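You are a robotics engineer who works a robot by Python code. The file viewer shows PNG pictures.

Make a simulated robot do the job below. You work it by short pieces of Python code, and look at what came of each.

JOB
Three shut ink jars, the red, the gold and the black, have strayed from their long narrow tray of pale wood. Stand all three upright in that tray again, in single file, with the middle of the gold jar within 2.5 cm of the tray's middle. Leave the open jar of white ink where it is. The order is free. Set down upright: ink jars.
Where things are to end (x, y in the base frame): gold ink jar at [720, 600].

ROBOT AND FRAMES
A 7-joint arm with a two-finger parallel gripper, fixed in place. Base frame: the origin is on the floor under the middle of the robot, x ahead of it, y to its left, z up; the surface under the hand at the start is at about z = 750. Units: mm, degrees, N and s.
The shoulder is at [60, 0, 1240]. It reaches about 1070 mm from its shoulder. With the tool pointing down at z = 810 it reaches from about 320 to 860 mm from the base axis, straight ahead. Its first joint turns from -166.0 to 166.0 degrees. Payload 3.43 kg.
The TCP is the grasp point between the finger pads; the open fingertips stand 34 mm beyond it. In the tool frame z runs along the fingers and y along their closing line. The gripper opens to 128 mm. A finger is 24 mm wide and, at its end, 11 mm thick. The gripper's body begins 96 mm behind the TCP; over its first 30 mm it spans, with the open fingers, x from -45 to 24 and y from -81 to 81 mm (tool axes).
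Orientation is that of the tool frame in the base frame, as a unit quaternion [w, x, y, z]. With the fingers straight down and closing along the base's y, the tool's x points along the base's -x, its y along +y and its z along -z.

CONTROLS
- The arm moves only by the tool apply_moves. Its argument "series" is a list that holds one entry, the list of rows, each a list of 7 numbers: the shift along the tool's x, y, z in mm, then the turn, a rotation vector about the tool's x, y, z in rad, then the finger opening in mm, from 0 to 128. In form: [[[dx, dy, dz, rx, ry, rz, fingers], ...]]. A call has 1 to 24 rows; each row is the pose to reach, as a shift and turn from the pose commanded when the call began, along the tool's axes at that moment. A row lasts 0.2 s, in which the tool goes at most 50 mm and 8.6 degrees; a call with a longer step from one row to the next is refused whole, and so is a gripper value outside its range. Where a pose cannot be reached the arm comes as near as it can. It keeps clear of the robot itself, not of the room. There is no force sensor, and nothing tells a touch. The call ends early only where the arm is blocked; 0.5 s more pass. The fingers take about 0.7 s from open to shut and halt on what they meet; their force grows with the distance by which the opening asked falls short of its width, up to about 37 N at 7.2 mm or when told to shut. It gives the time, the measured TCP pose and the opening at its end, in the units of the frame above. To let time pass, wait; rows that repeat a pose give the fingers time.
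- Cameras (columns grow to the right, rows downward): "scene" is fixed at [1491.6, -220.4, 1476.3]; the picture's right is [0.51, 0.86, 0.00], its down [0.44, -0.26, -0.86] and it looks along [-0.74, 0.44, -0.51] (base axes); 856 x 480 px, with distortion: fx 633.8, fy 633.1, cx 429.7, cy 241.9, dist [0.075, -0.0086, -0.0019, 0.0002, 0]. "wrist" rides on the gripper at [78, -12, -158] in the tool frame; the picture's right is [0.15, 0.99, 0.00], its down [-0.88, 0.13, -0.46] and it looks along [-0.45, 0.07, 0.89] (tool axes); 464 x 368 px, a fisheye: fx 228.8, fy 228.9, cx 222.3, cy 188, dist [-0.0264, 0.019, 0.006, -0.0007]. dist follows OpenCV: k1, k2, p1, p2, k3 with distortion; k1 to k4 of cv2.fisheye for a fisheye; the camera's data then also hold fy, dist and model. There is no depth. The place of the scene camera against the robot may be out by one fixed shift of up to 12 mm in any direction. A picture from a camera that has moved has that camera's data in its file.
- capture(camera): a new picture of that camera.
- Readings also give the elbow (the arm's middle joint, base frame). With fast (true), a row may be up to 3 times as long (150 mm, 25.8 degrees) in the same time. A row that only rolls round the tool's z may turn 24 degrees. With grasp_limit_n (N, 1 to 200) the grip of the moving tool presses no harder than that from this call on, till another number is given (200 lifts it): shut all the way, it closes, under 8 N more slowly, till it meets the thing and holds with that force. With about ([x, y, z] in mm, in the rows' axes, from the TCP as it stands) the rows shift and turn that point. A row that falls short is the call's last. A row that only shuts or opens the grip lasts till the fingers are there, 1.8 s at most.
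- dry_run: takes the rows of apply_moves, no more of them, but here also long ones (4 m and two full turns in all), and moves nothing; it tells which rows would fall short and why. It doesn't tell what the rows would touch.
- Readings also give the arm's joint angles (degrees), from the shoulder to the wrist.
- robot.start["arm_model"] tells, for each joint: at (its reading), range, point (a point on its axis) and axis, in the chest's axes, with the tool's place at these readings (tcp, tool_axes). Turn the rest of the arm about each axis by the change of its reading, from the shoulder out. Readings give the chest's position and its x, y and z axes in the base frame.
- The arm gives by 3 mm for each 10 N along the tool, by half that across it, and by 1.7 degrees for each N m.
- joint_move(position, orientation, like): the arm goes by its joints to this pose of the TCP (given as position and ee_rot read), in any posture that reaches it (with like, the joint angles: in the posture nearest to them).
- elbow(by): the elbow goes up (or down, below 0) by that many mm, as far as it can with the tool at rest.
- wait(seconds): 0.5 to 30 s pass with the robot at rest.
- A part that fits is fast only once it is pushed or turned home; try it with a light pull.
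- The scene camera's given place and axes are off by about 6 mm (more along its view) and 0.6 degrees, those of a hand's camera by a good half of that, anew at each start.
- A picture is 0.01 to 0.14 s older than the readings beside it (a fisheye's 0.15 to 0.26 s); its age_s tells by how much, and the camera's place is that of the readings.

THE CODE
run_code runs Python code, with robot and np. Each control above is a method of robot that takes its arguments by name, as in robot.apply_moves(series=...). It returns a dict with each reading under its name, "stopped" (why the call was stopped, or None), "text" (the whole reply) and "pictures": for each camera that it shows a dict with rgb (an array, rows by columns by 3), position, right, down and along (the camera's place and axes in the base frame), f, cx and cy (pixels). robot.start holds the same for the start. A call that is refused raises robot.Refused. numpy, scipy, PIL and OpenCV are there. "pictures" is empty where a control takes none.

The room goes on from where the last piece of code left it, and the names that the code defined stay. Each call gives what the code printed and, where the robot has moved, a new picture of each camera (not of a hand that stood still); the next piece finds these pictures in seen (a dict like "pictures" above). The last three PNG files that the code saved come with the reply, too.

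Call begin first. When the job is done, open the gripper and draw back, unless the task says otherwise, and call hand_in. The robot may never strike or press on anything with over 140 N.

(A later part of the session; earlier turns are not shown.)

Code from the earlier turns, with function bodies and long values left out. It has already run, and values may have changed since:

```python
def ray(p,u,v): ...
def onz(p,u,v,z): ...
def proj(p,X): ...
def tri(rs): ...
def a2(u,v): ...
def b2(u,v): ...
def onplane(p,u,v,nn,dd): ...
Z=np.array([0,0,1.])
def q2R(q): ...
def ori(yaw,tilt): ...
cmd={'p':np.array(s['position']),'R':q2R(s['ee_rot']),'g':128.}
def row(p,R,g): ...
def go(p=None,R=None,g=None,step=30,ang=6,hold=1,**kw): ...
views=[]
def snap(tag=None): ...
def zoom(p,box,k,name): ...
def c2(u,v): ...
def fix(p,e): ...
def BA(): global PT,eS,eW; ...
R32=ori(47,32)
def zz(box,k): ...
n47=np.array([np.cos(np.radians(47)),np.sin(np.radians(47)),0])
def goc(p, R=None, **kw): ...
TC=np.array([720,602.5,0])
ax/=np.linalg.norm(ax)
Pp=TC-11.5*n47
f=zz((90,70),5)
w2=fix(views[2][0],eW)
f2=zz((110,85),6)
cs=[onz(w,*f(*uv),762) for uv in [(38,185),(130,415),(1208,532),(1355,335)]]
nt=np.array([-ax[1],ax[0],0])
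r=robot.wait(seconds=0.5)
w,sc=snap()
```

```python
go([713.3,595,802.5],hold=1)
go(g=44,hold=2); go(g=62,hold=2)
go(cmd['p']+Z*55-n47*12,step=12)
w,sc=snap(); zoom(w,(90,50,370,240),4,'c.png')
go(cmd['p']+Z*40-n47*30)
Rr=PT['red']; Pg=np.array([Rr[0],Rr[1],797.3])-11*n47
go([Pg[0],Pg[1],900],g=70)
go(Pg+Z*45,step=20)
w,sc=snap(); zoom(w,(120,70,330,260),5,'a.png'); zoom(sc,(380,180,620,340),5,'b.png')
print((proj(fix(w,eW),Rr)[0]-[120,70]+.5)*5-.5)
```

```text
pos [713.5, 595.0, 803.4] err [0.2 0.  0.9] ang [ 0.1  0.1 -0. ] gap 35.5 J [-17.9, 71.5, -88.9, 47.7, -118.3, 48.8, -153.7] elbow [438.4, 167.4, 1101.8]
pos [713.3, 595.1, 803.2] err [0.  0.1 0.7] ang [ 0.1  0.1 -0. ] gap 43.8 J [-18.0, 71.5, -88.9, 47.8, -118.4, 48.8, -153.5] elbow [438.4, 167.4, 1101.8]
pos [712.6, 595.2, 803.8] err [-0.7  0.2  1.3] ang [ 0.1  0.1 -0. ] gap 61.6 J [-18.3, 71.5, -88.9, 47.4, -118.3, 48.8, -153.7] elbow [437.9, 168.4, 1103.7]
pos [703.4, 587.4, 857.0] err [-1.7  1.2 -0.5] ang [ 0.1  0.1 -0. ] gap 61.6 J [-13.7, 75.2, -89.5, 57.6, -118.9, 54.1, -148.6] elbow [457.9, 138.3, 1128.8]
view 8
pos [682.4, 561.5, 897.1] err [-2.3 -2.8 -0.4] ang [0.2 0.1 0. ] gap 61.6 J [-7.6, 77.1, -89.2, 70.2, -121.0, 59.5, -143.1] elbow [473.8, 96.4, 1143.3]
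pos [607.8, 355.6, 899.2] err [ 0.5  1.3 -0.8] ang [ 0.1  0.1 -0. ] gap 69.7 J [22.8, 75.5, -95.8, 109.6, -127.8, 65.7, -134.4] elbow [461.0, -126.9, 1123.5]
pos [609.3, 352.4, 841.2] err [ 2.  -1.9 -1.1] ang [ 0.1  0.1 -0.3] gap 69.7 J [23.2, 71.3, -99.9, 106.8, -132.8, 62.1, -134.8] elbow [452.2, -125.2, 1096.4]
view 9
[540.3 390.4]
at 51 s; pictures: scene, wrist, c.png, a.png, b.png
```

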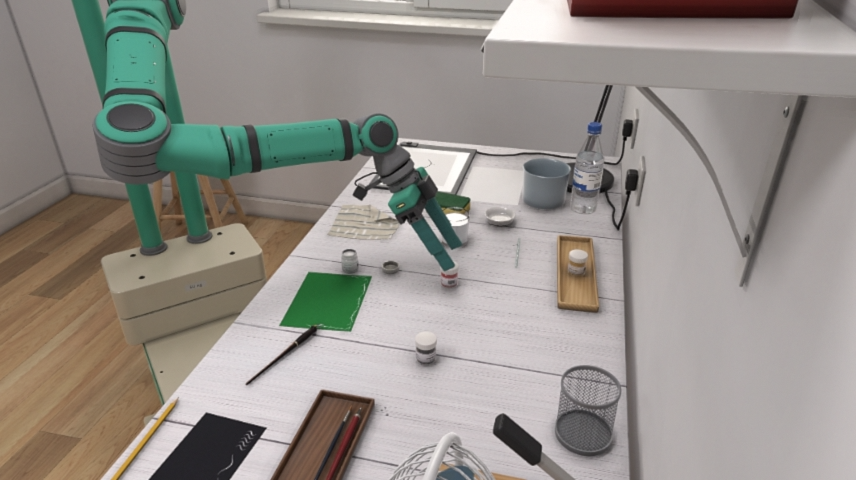

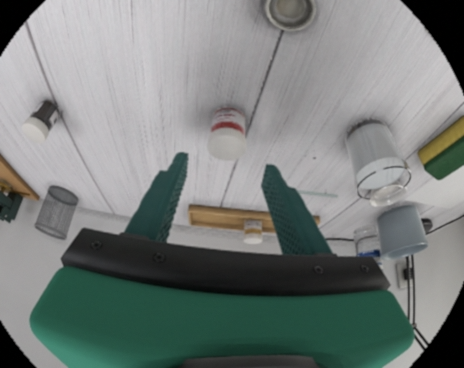

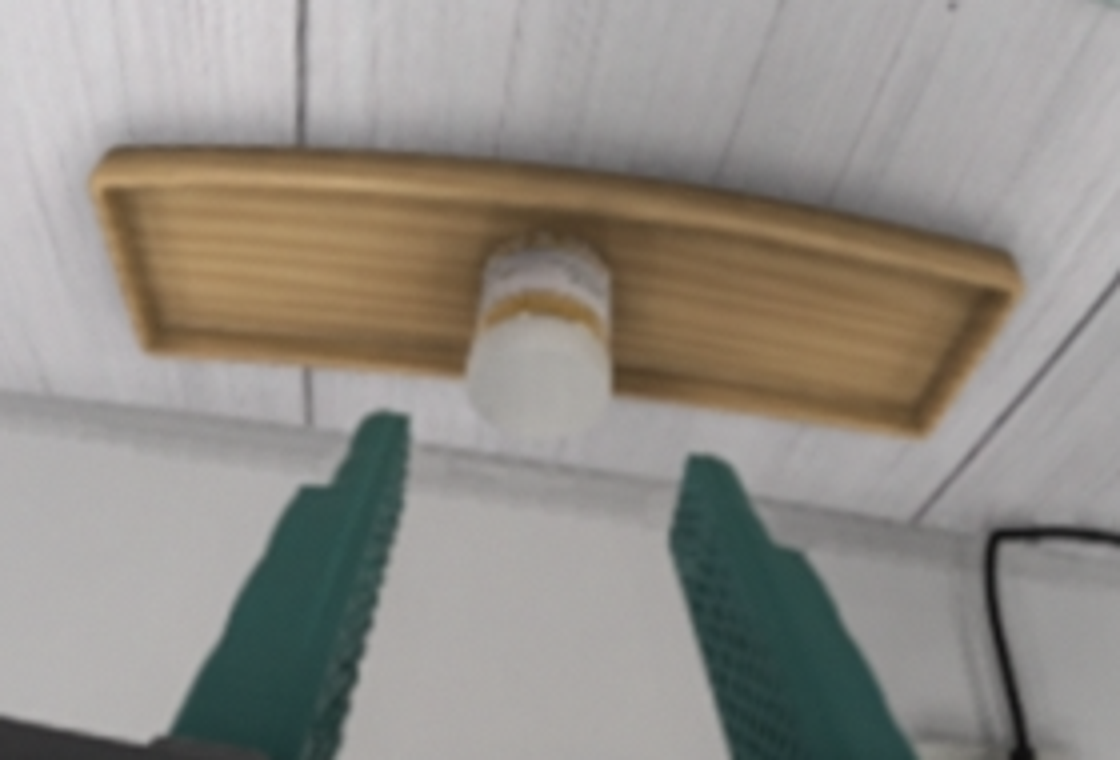

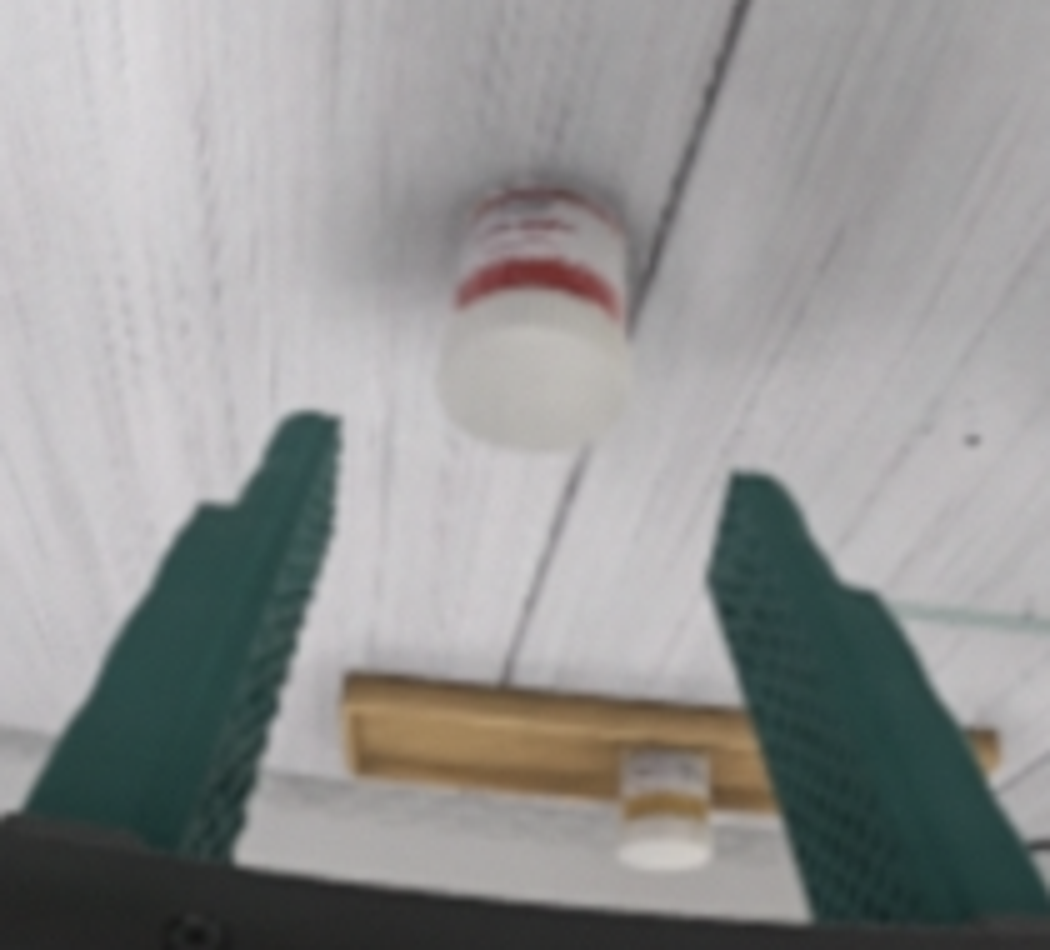

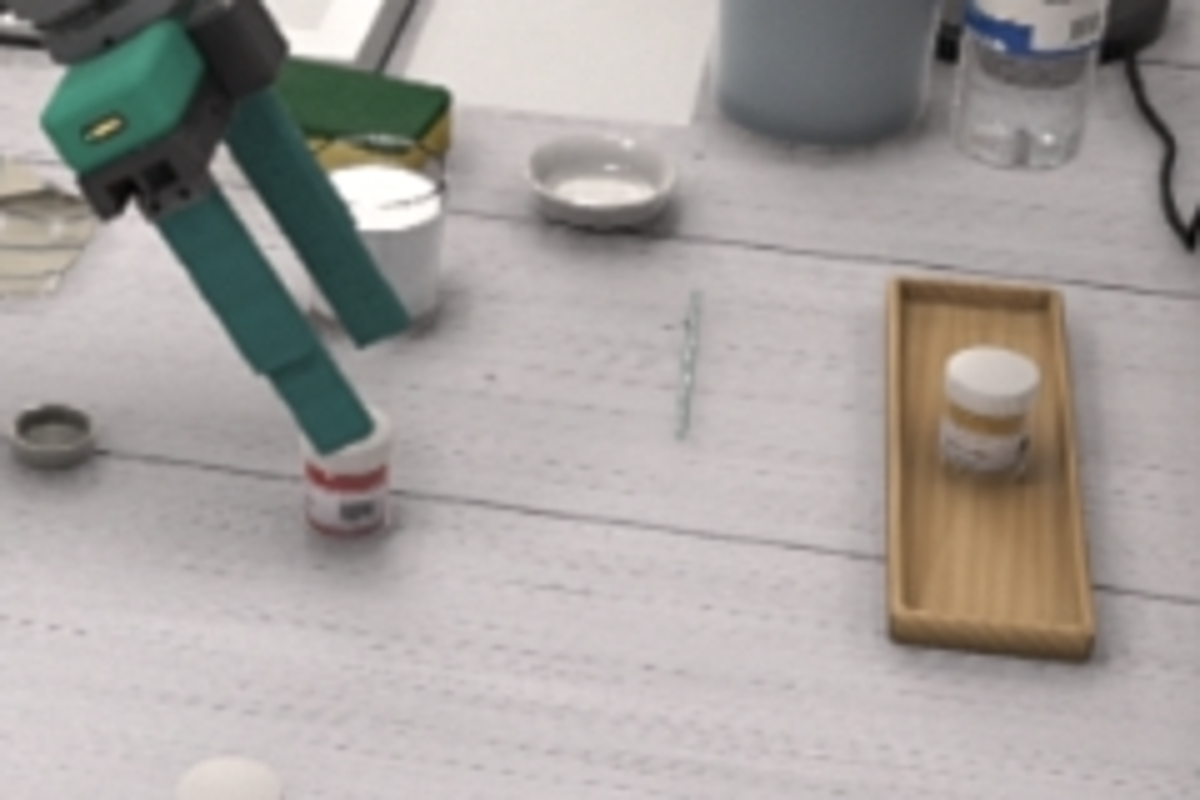

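```python
f=zz((120,70),5); Rr=onz(fix(w,eW),*f(534,388),791.6);print(Rr)
Pg=np.array([Rr[0],Rr[1],797.8])-11.5*n47
go(Pg+Z*10,step=12); go(Pg,step=5)
go(g=46,hold=2)
r=go(g=0,hold=0,grasp_limit_n=18)
r=robot.wait(seconds=0.7);print(r['position'],r['finger_gap']); grip=np.array(r['position'])
w,sc=snap(); zoom(w,(120,70,330,260),5,'a.png'); zoom(sc,(380,180,540,340),5,'b.png')
```

```text
[615.6 361.3 791.6]
pos [608.8, 352.3, 807.7] err [ 1.1 -0.6 -0.1] ang [0.2 0.1 0.1] gap 69.7 J [23.1, 69.1, -102.3, 104.6, -135.6, 59.7, -134.7] elbow [445.3, -124.2, 1080.4]
pos [606.7, 353.9, 798.6] err [-1.   1.   0.8] ang [0.2 0.1 0.1] gap 69.7 J [23.0, 68.5, -103.0, 103.8, -136.3, 58.9, -134.7] elbow [443.6, -121.1, 1072.4]
pos [606.4, 354.2, 798.7] err [-1.3  1.3  0.9] ang [ 0.3  0.1 -0.1] gap 45.7 J [23.0, 68.5, -103.0, 103.9, -136.4, 59.0, -134.6] elbow [443.6, -121.1, 1072.4]
pos [606.9, 353.9, 798.5] err [-0.8  1.   0.7] ang [ 0.3  0.1 -0.1] gap 35.5 J [23.0, 68.5, -103.0, 103.8, -136.3, 58.9, -134.6] elbow [443.6, -121.1, 1072.4]
[606.9, 355.3, 798.9] 35.5
view 10
at 56 s; pictures: scene, wrist, a.png, b.png
```

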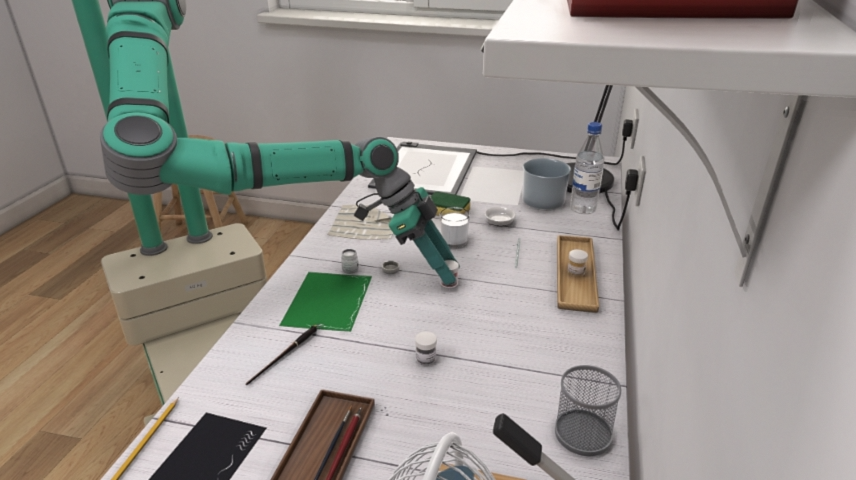

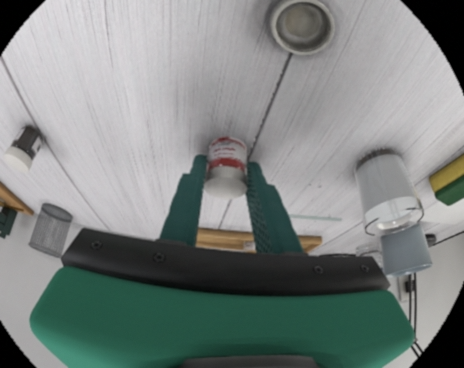

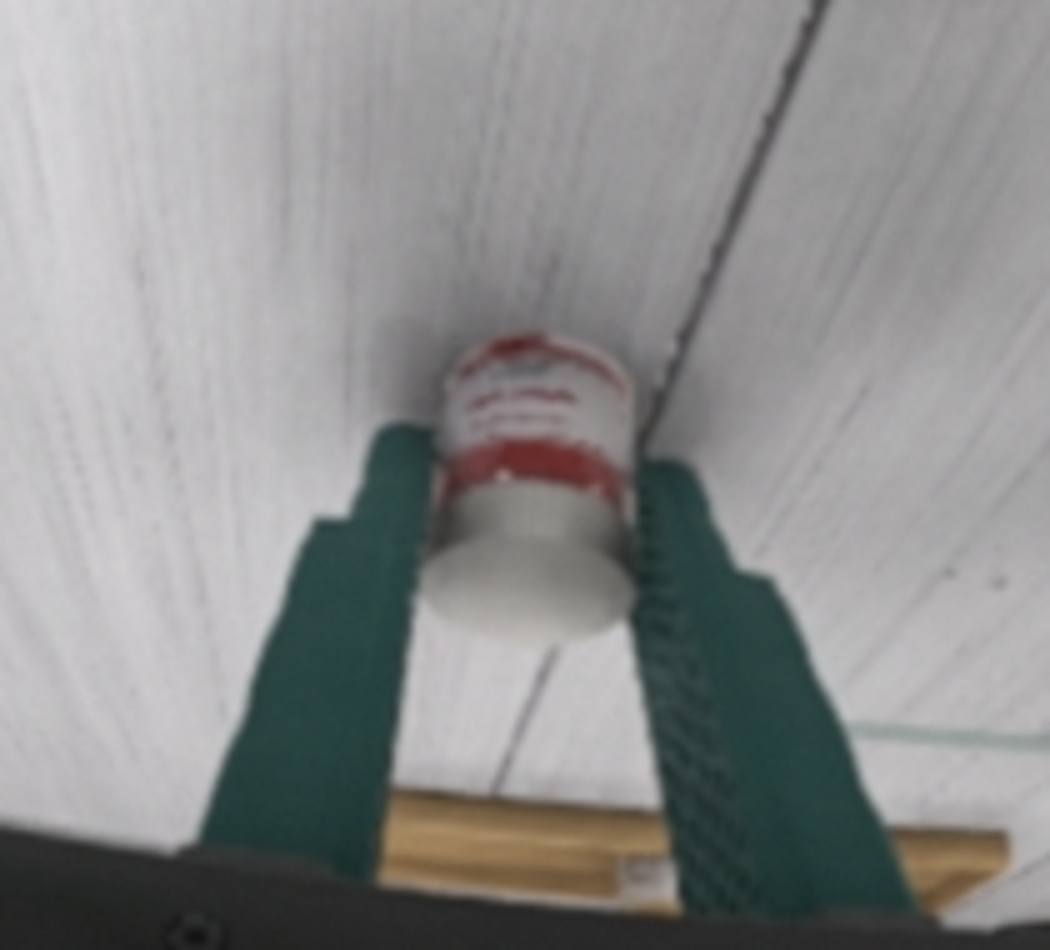

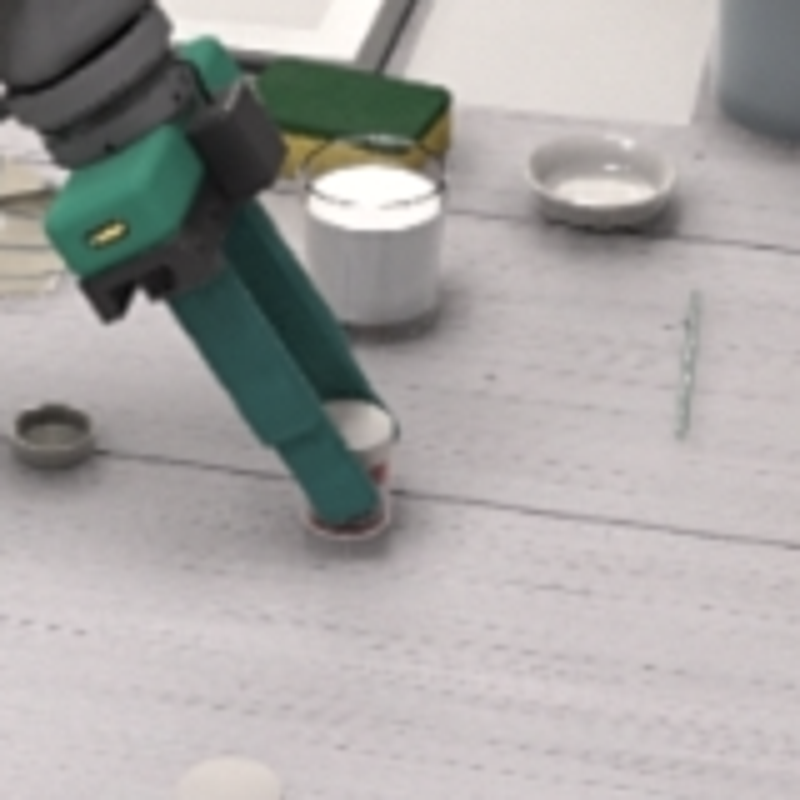

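```python
go(cmd['p']+Z*20,step=10,hold=0)
go(cmd['p']+Z*75,step=25)
Pp=np.array([713.3,595,0])-76*ax
go(Pp+Z*890,step=25)
go(Pp+Z*822,step=15,hold=2)
w,sc=snap(); zoom(w,(70,70,350,260),5,'a.png'); zoom(sc,(500,170,660,330),6,'b.png')
```

```text
pos [606.5, 353.3, 817.7] err [-1.2  0.4 -0.1] ang [ 0.3  0.1 -0.1] gap 35.5 J [23.2, 69.7, -101.6, 105.4, -134.9, 60.5, -134.6] elbow [446.7, -123.0, 1080.8]
pos [606.0, 353.3, 894.1] err [-1.7  0.4  1.3] ang [ 0.2  0.1 -0.1] gap 35.5 J [23.2, 75.4, -96.7, 109.9, -128.4, 65.2, -133.9] elbow [462.2, -129.2, 1127.6]
pos [655.1, 645.5, 891.0] err [-0.7  0.8  1. ] ang [ 0.2  0.3 -0.1] gap 35.5 J [-19.6, 77.1, -87.6, 58.1, -121.0, 58.4, -142.8] elbow [444.7, 180.5, 1144.9]
pos [654.9, 642.8, 822.1] err [-0.9 -1.9  0.1] ang [ 0.2  0.3 -0.1] gap 35.5 J [-21.6, 72.8, -89.8, 52.6, -122.5, 52.5, -143.5] elbow [428.9, 190.6, 1112.3]
view 11
at 63 s; pictures: scene, wrist, a.png, b.png
```

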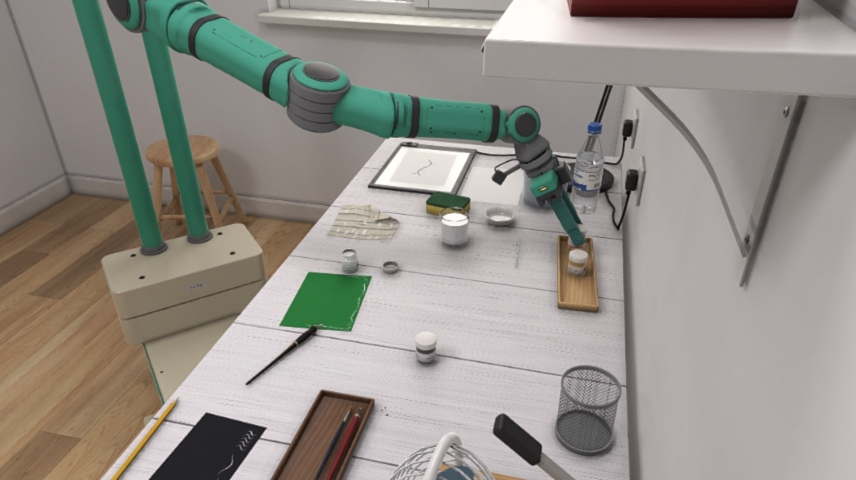

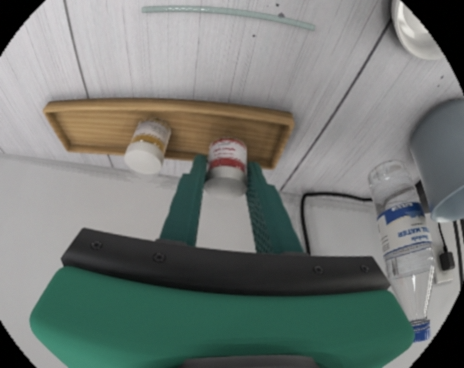

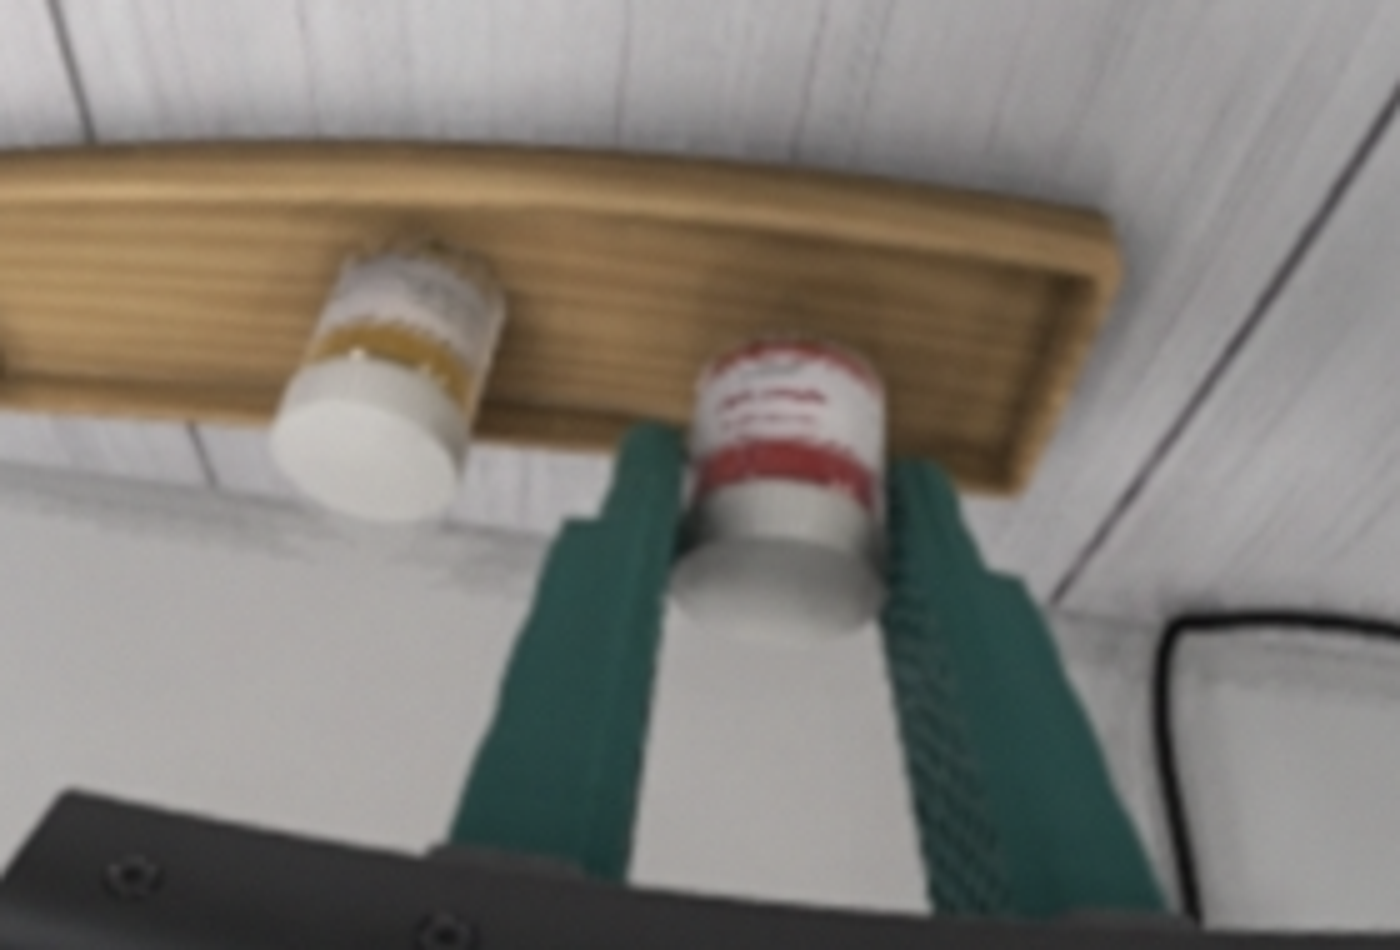

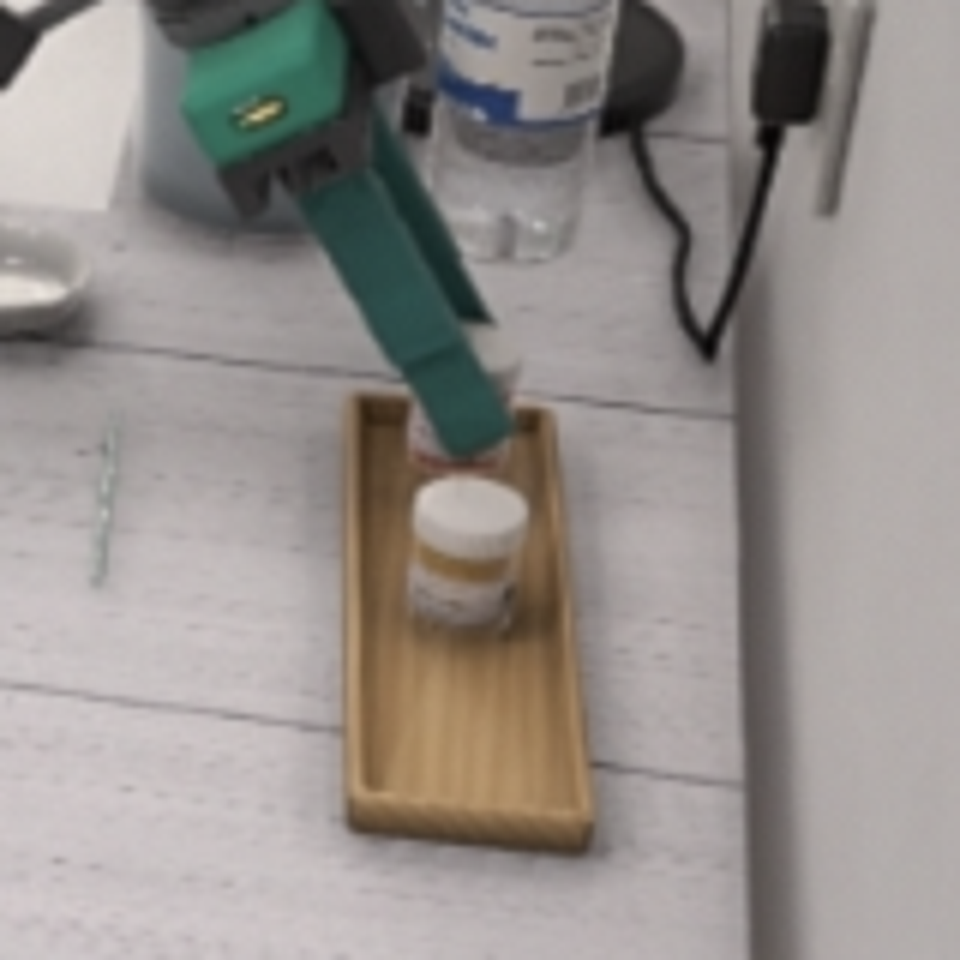

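```python
Pp=Pp+np.array([.5,.8,0])
go(Pp+Z*809,step=6)
for z in (806,804,802):
    go(Pp+Z*z,hold=2)
w,sc=snap(); zoom(w,(70,70,350,260),4,'a.png')
```

```text
pos [655.4, 645.0, 809.0] err [-0.9 -0.5  0. ] ang [ 0.2  0.3 -0.1] gap 35.5 J [-22.5, 72.0, -89.9, 50.6, -122.4, 51.1, -144.2] elbow [428.9, 195.4, 1104.5]
pos [654.9, 645.6, 805.8] err [-1.4  0.1 -0.2] ang [ 0.2  0.3 -0.1] gap 35.5 J [-22.7, 71.9, -90.0, 50.3, -122.4, 50.9, -144.4] elbow [425.3, 196.8, 1105.5]
pos [654.4, 645.6, 803.6] err [-1.9  0.1 -0.4] ang [0.1 0.3 0. ] gap 35.5 J [-22.8, 71.8, -90.0, 50.1, -122.4, 50.7, -144.4] elbow [424.3, 197.3, 1103.6]
pos [654.5, 645.7, 803.4] err [-1.8  0.2  1.4] ang [ 0.2  0.3 -0.1] gap 35.5 J [-22.8, 71.7, -90.1, 50.0, -122.5, 50.6, -144.3] elbow [426.4, 198.2, 1102.7]
view 12
at 67 s; pictures: scene, wrist, a.png
```

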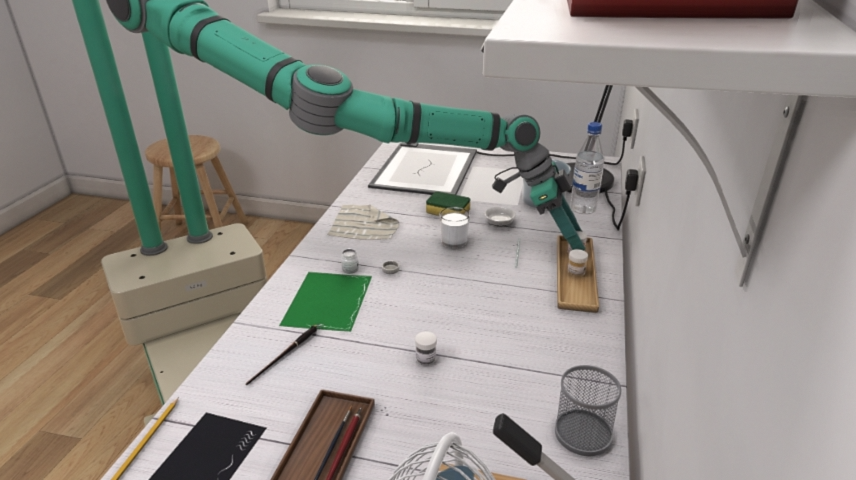

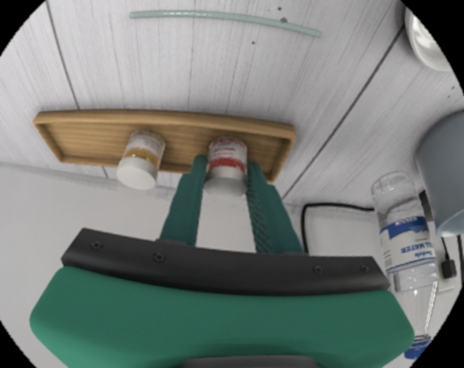

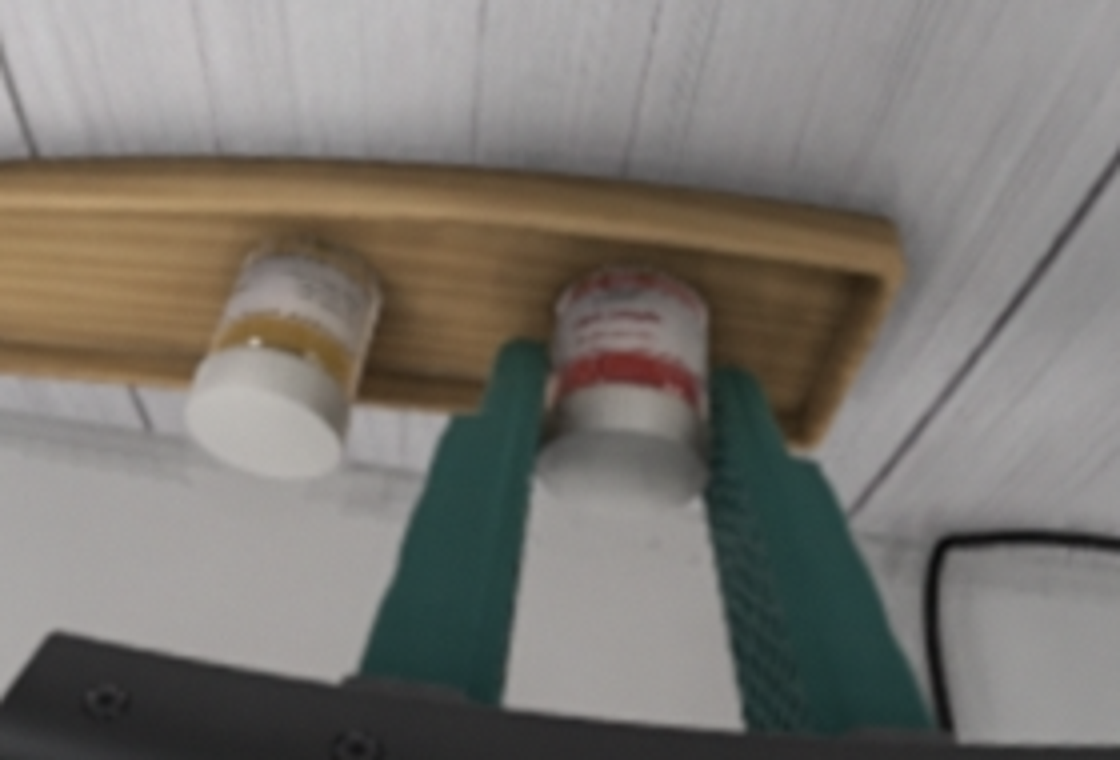

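```python
go(g=44,hold=2); go(g=56,hold=2)
go(cmd['p']+Z*55-n47*12,step=12)
w,sc=snap(); zoom(w,(50,50,330,240),4,'c.png')
go(cmd['p']+Z*45-n47*30)
R40=ori(40,32); n40=np.array([np.cos(np.radians(40)),np.sin(np.radians(40)),0])
B=PT['black']; Pg=np.array([B[0],B[1],797.5])-11.5*n40
go([Pg[0],Pg[1],900],R40,g=70)
go(Pg+Z*45,step=20)
w,sc=snap(); zoom(w,(120,70,330,260),5,'a.png'); zoom(sc,(380,200,620,380),5,'b.png')
print((proj(fix(w,eW),B)[0]-[120,70]+.5)*5-.5)
```

```text
pos [654.3, 647.5, 802.1] err [-2.   2.   0.1] ang [ 0.3 -0.  -0.1] gap 44.3 J [-23.0, 71.6, -90.1, 49.7, -122.5, 50.4, -144.3] elbow [422.6, 201.8, 1103.1]
pos [655.4, 646.2, 802.1] err [-0.9  0.7  0.1] ang [ 0.1  0.  -0.3] gap 56.6 J [-23.0, 71.7, -90.2, 49.7, -122.5, 50.5, -144.3] elbow [426.5, 195.8, 1102.6]
pos [647.9, 637.1, 857.3] err [-0.3  0.3  0.3] ang [ 0.1  0.  -0.3] gap 56.6 J [-18.7, 74.8, -89.3, 59.6, -123.3, 56.5, -140.8] elbow [444.2, 170.4, 1126.9]
view 13
pos [627.9, 617.2, 900.9] err [ 0.2  2.4 -1.1] ang [ 0.3  0.  -0.2] gap 56.6 J [-13.7, 77.6, -89.6, 70.9, -123.8, 61.7, -135.5] elbow [461.8, 137.1, 1147.4]
pos [768.4, 202.3, 901.6] err [-4.5  2.   1.6] ang [0.1 0.1 0.3] gap 69.5 J [32.8, 76.7, -92.6, 91.3, -115.0, 57.6, -157.5] elbow [439.1, -193.3, 1136.2]
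pos [772.4, 201.5, 842.2] err [-0.5  1.2 -0.3] ang [0.3 0.1 0.1] gap 69.5 J [32.0, 73.0, -95.8, 87.7, -118.1, 53.3, -158.3] elbow [431.4, -185.0, 1111.4]
view 14
[531.3 381.2]
at 78 s; pictures: scene, wrist, c.png, a.png, b.png
```

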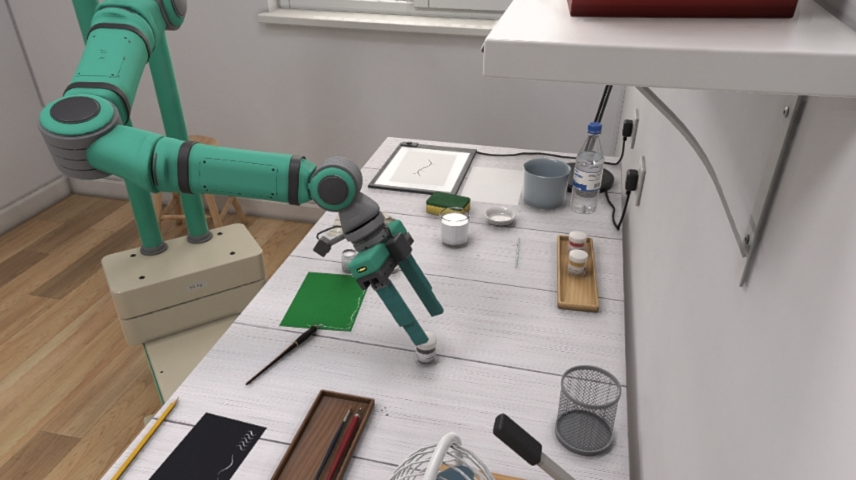

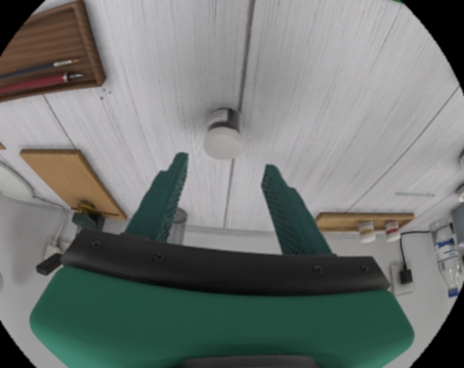

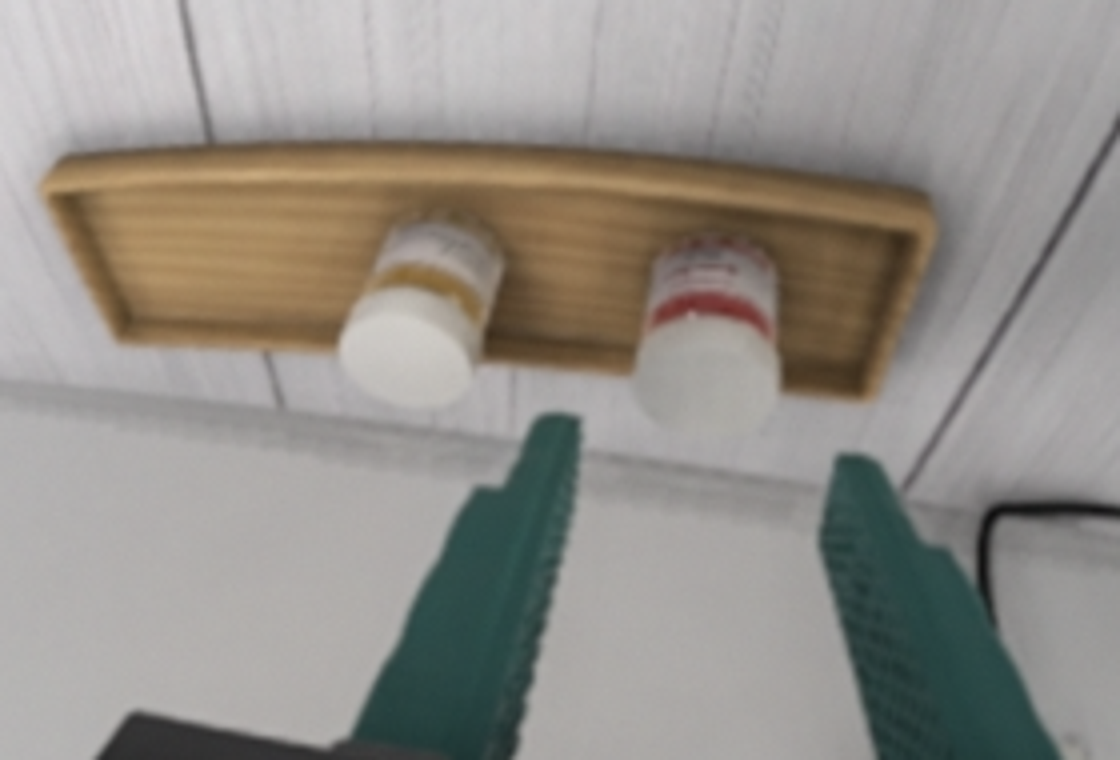

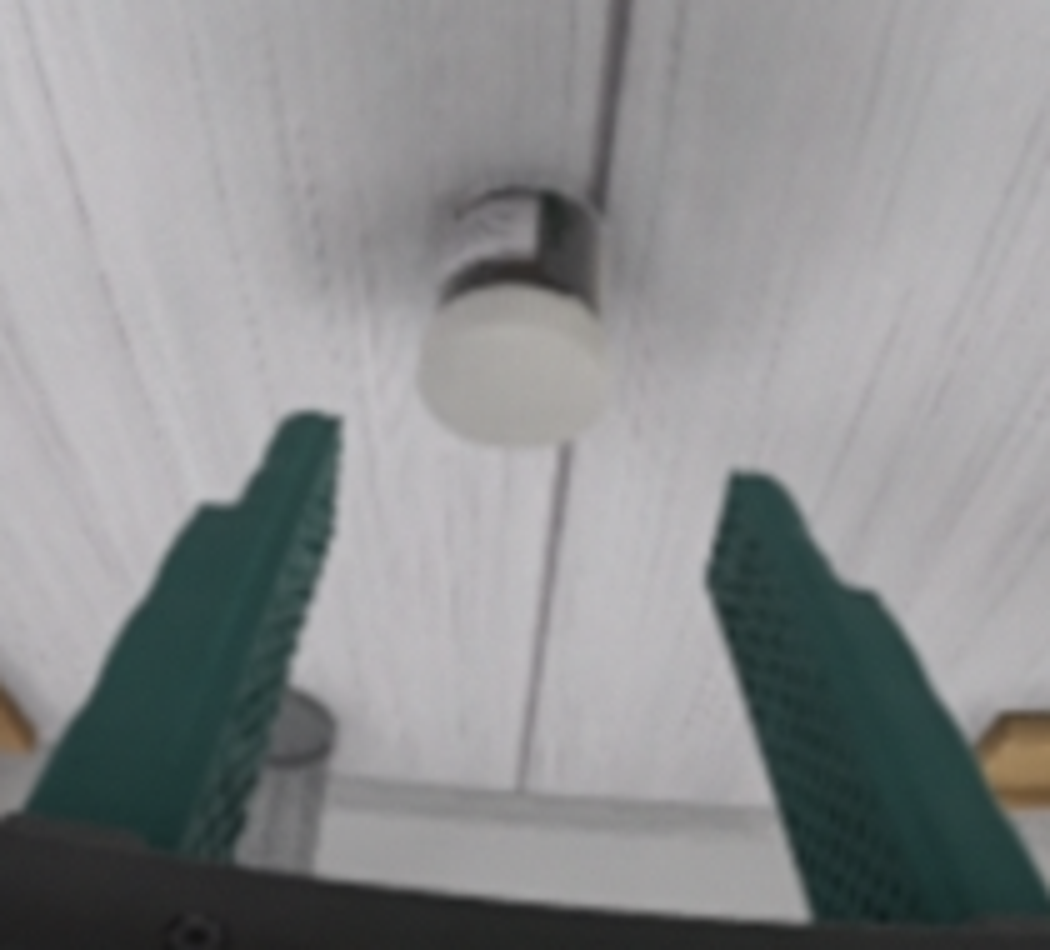

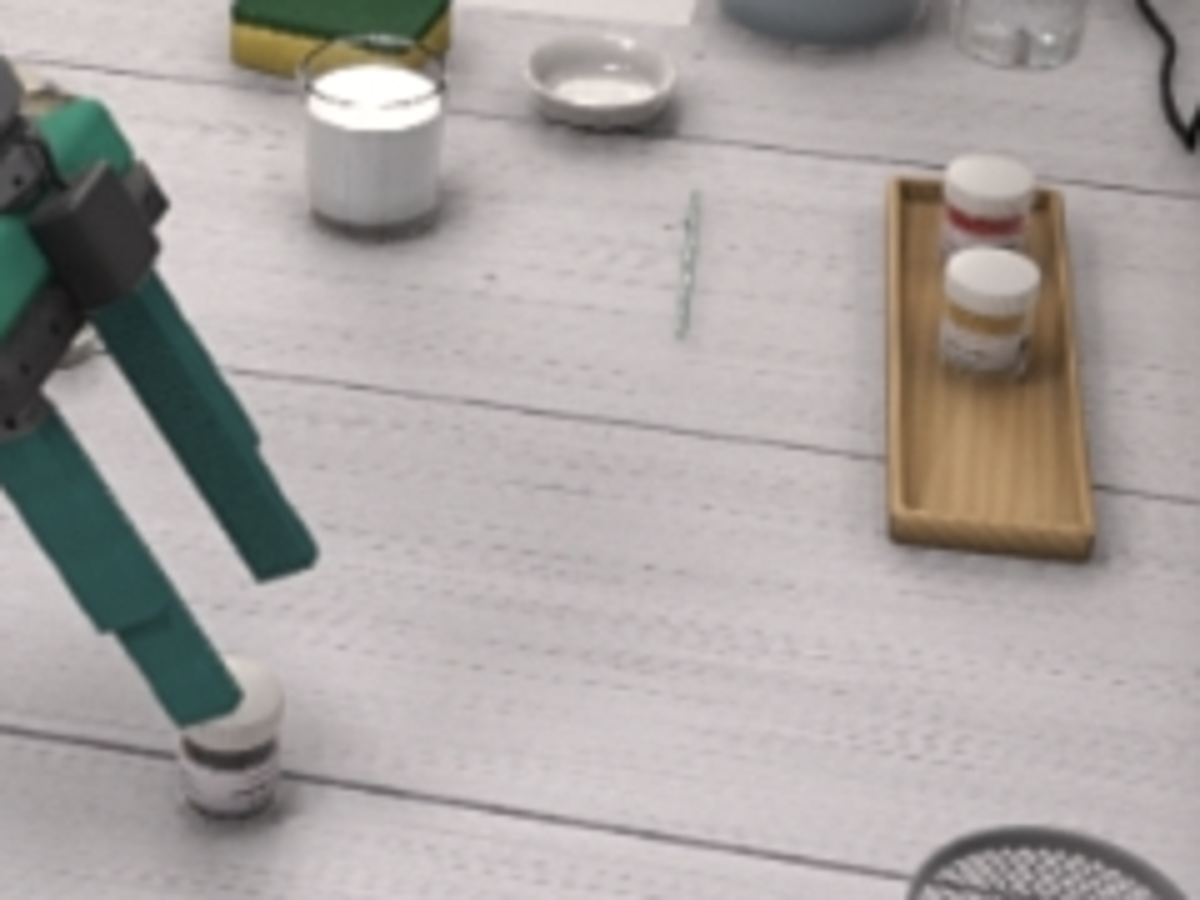

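```python
f=zz((120,70),5); B=onz(fix(w,eW),*f(514,383),791.6);print(B)
Pg=np.array([B[0],B[1],797.5])-11.5*n40
go(Pg+Z*10,step=12); go(Pg,step=5)
go(g=46,hold=2)
r=go(g=0,hold=0,grasp_limit_n=18)
r=robot.wait(seconds=0.7);print(r['position'],r['finger_gap']); grip=np.array(r['position'])
Pp=np.array([713.3,595,0])+76*ax
print(robot.dry_run(series=[[row(cmd['p']+Z*90,R40,0),row(Pp+Z*885,R32,0),row(Pp+Z*800,R32,0)]])['text'])
w,sc=snap(); zoom(w,(120,70,330,260),4,'a.png'); zoom(sc,(350,240,510,400),5,'b.png')
```

```text
[784.5 205.9 791.6]
pos [774.8, 200.2, 807.2] err [-0.9  1.7 -0.3] ang [0.3 0.1 0.1] gap 69.5 J [31.4, 70.4, -97.0, 84.7, -119.6, 51.0, -159.9] elbow [429.6, -181.0, 1087.7]
pos [777.3, 195.9, 798.1] err [ 1.6 -2.6  0.6] ang [0.3 0.1 0.1] gap 69.5 J [31.5, 69.9, -97.5, 83.5, -119.5, 50.0, -160.7] elbow [430.1, -181.2, 1087.2]
pos [774.3, 197.0, 798.0] err [-1.4 -1.5  0.5] ang [ 0.1 -0.1  0. ] gap 45.6 J [31.7, 69.8, -97.7, 84.3, -120.1, 50.1, -160.0] elbow [428.4, -181.4, 1084.6]
pos [774.1, 199.2, 797.5] err [-1.6  0.7  0. ] ang [ 0.1 -0.1  0. ] gap 36.0 J [31.4, 69.8, -97.6, 84.1, -120.1, 50.0, -159.8] elbow [426.6, -178.3, 1086.6]
[774.3, 198.8, 797.6] 36.0
every row is in reach
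view 15
at 86 s; pictures: scene, wrist, a.png, b.png
```

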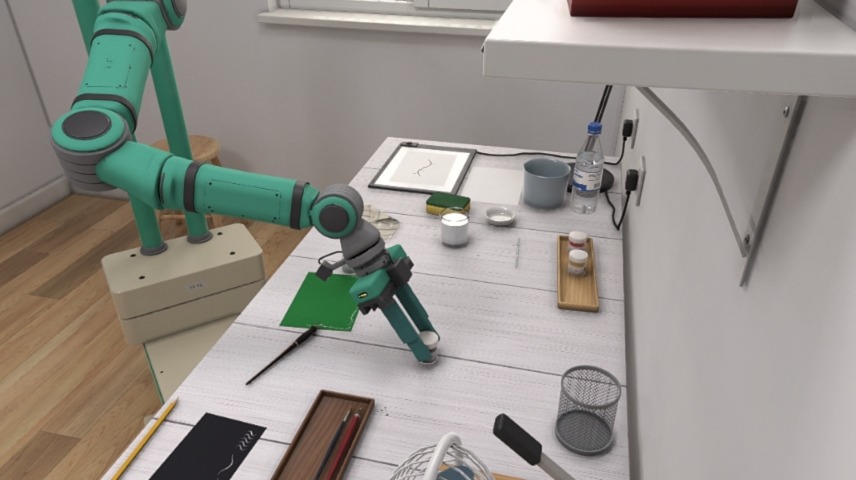

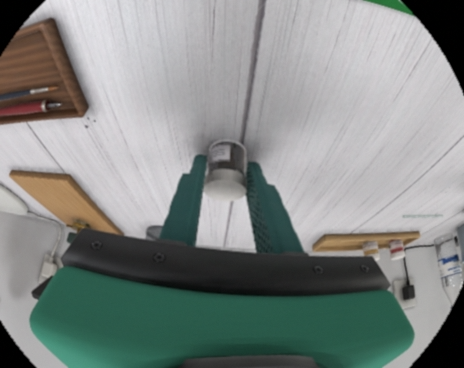

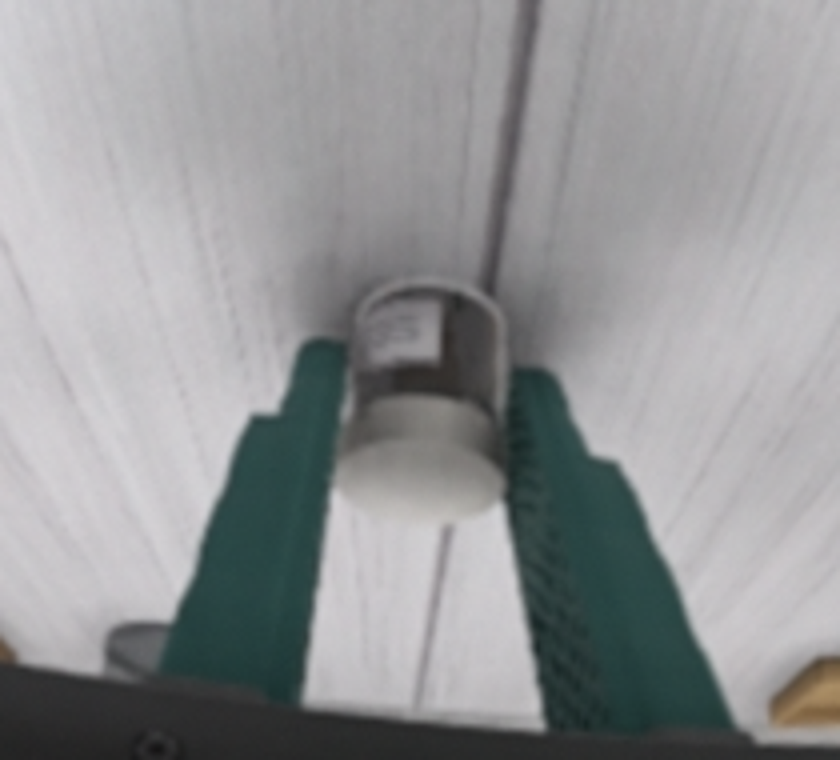

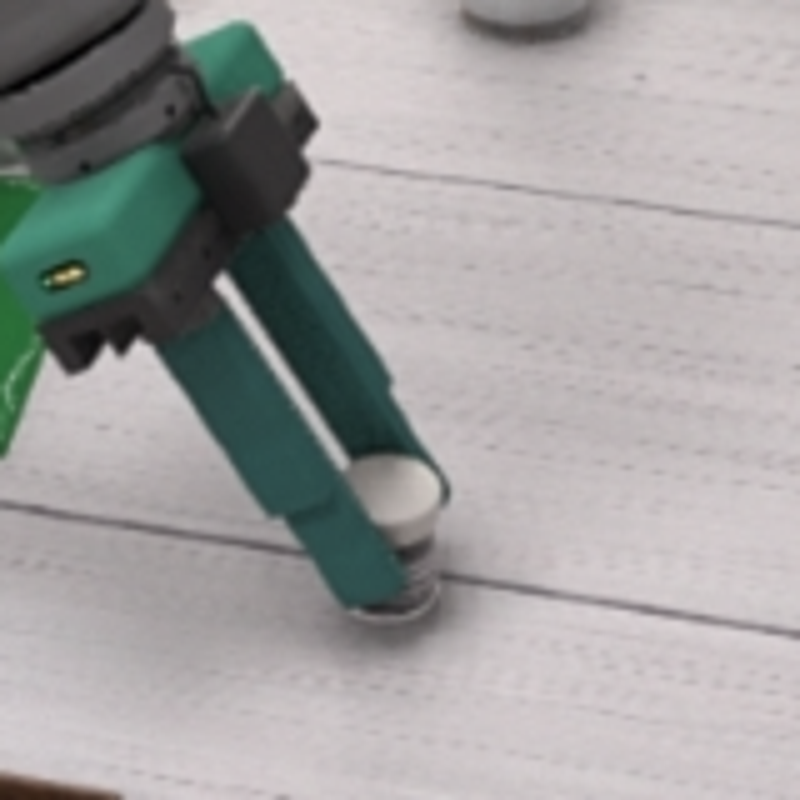

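```python
go(cmd['p']+Z*20,step=10,hold=0)
go(cmd['p']+Z*70,step=25)
Pp=np.array([713.3,595,0])+76*ax-1.5*n47
go(Pp+Z*885,R32,step=25)
go(Pp+Z*822,step=15,hold=2)
w,sc=snap(); zoom(w,(120,70,400,260),5,'a.png'); zoom(sc,(500,180,660,340),6,'b.png')
```

```text
pos [774.5, 201.8, 817.4] err [-1.2  3.3 -0.1] ang [ 0.3 -0.1  0.3] gap 36.0 J [31.4, 70.9, -96.4, 85.5, -119.4, 51.8, -159.4] elbow [429.6, -180.3, 1096.1]
pos [774.6, 201.1, 887.3] err [-1.1  2.6 -0.2] ang [ 0.1 -0.1 -0.1] gap 36.0 J [32.3, 75.9, -93.3, 89.6, -115.4, 56.4, -158.2] elbow [438.5, -190.3, 1132.0]
pos [767.0, 548.3, 886.3] err [-2.7  4.1  1.3] ang [-0.1 -0.2  0.1] gap 36.0 J [-12.0, 77.3, -87.0, 50.6, -112.2, 53.6, -160.3] elbow [465.6, 127.1, 1145.7]
pos [767.3, 544.9, 822.4] err [-2.4  0.7  0.4] ang [-0.2 -0.1 -0.2] gap 36.0 J [-14.0, 73.2, -88.4, 45.1, -112.6, 48.4, -162.5] elbow [450.6, 140.0, 1117.4]
view 16
at 95 s; pictures: scene, wrist, a.png, b.png
```

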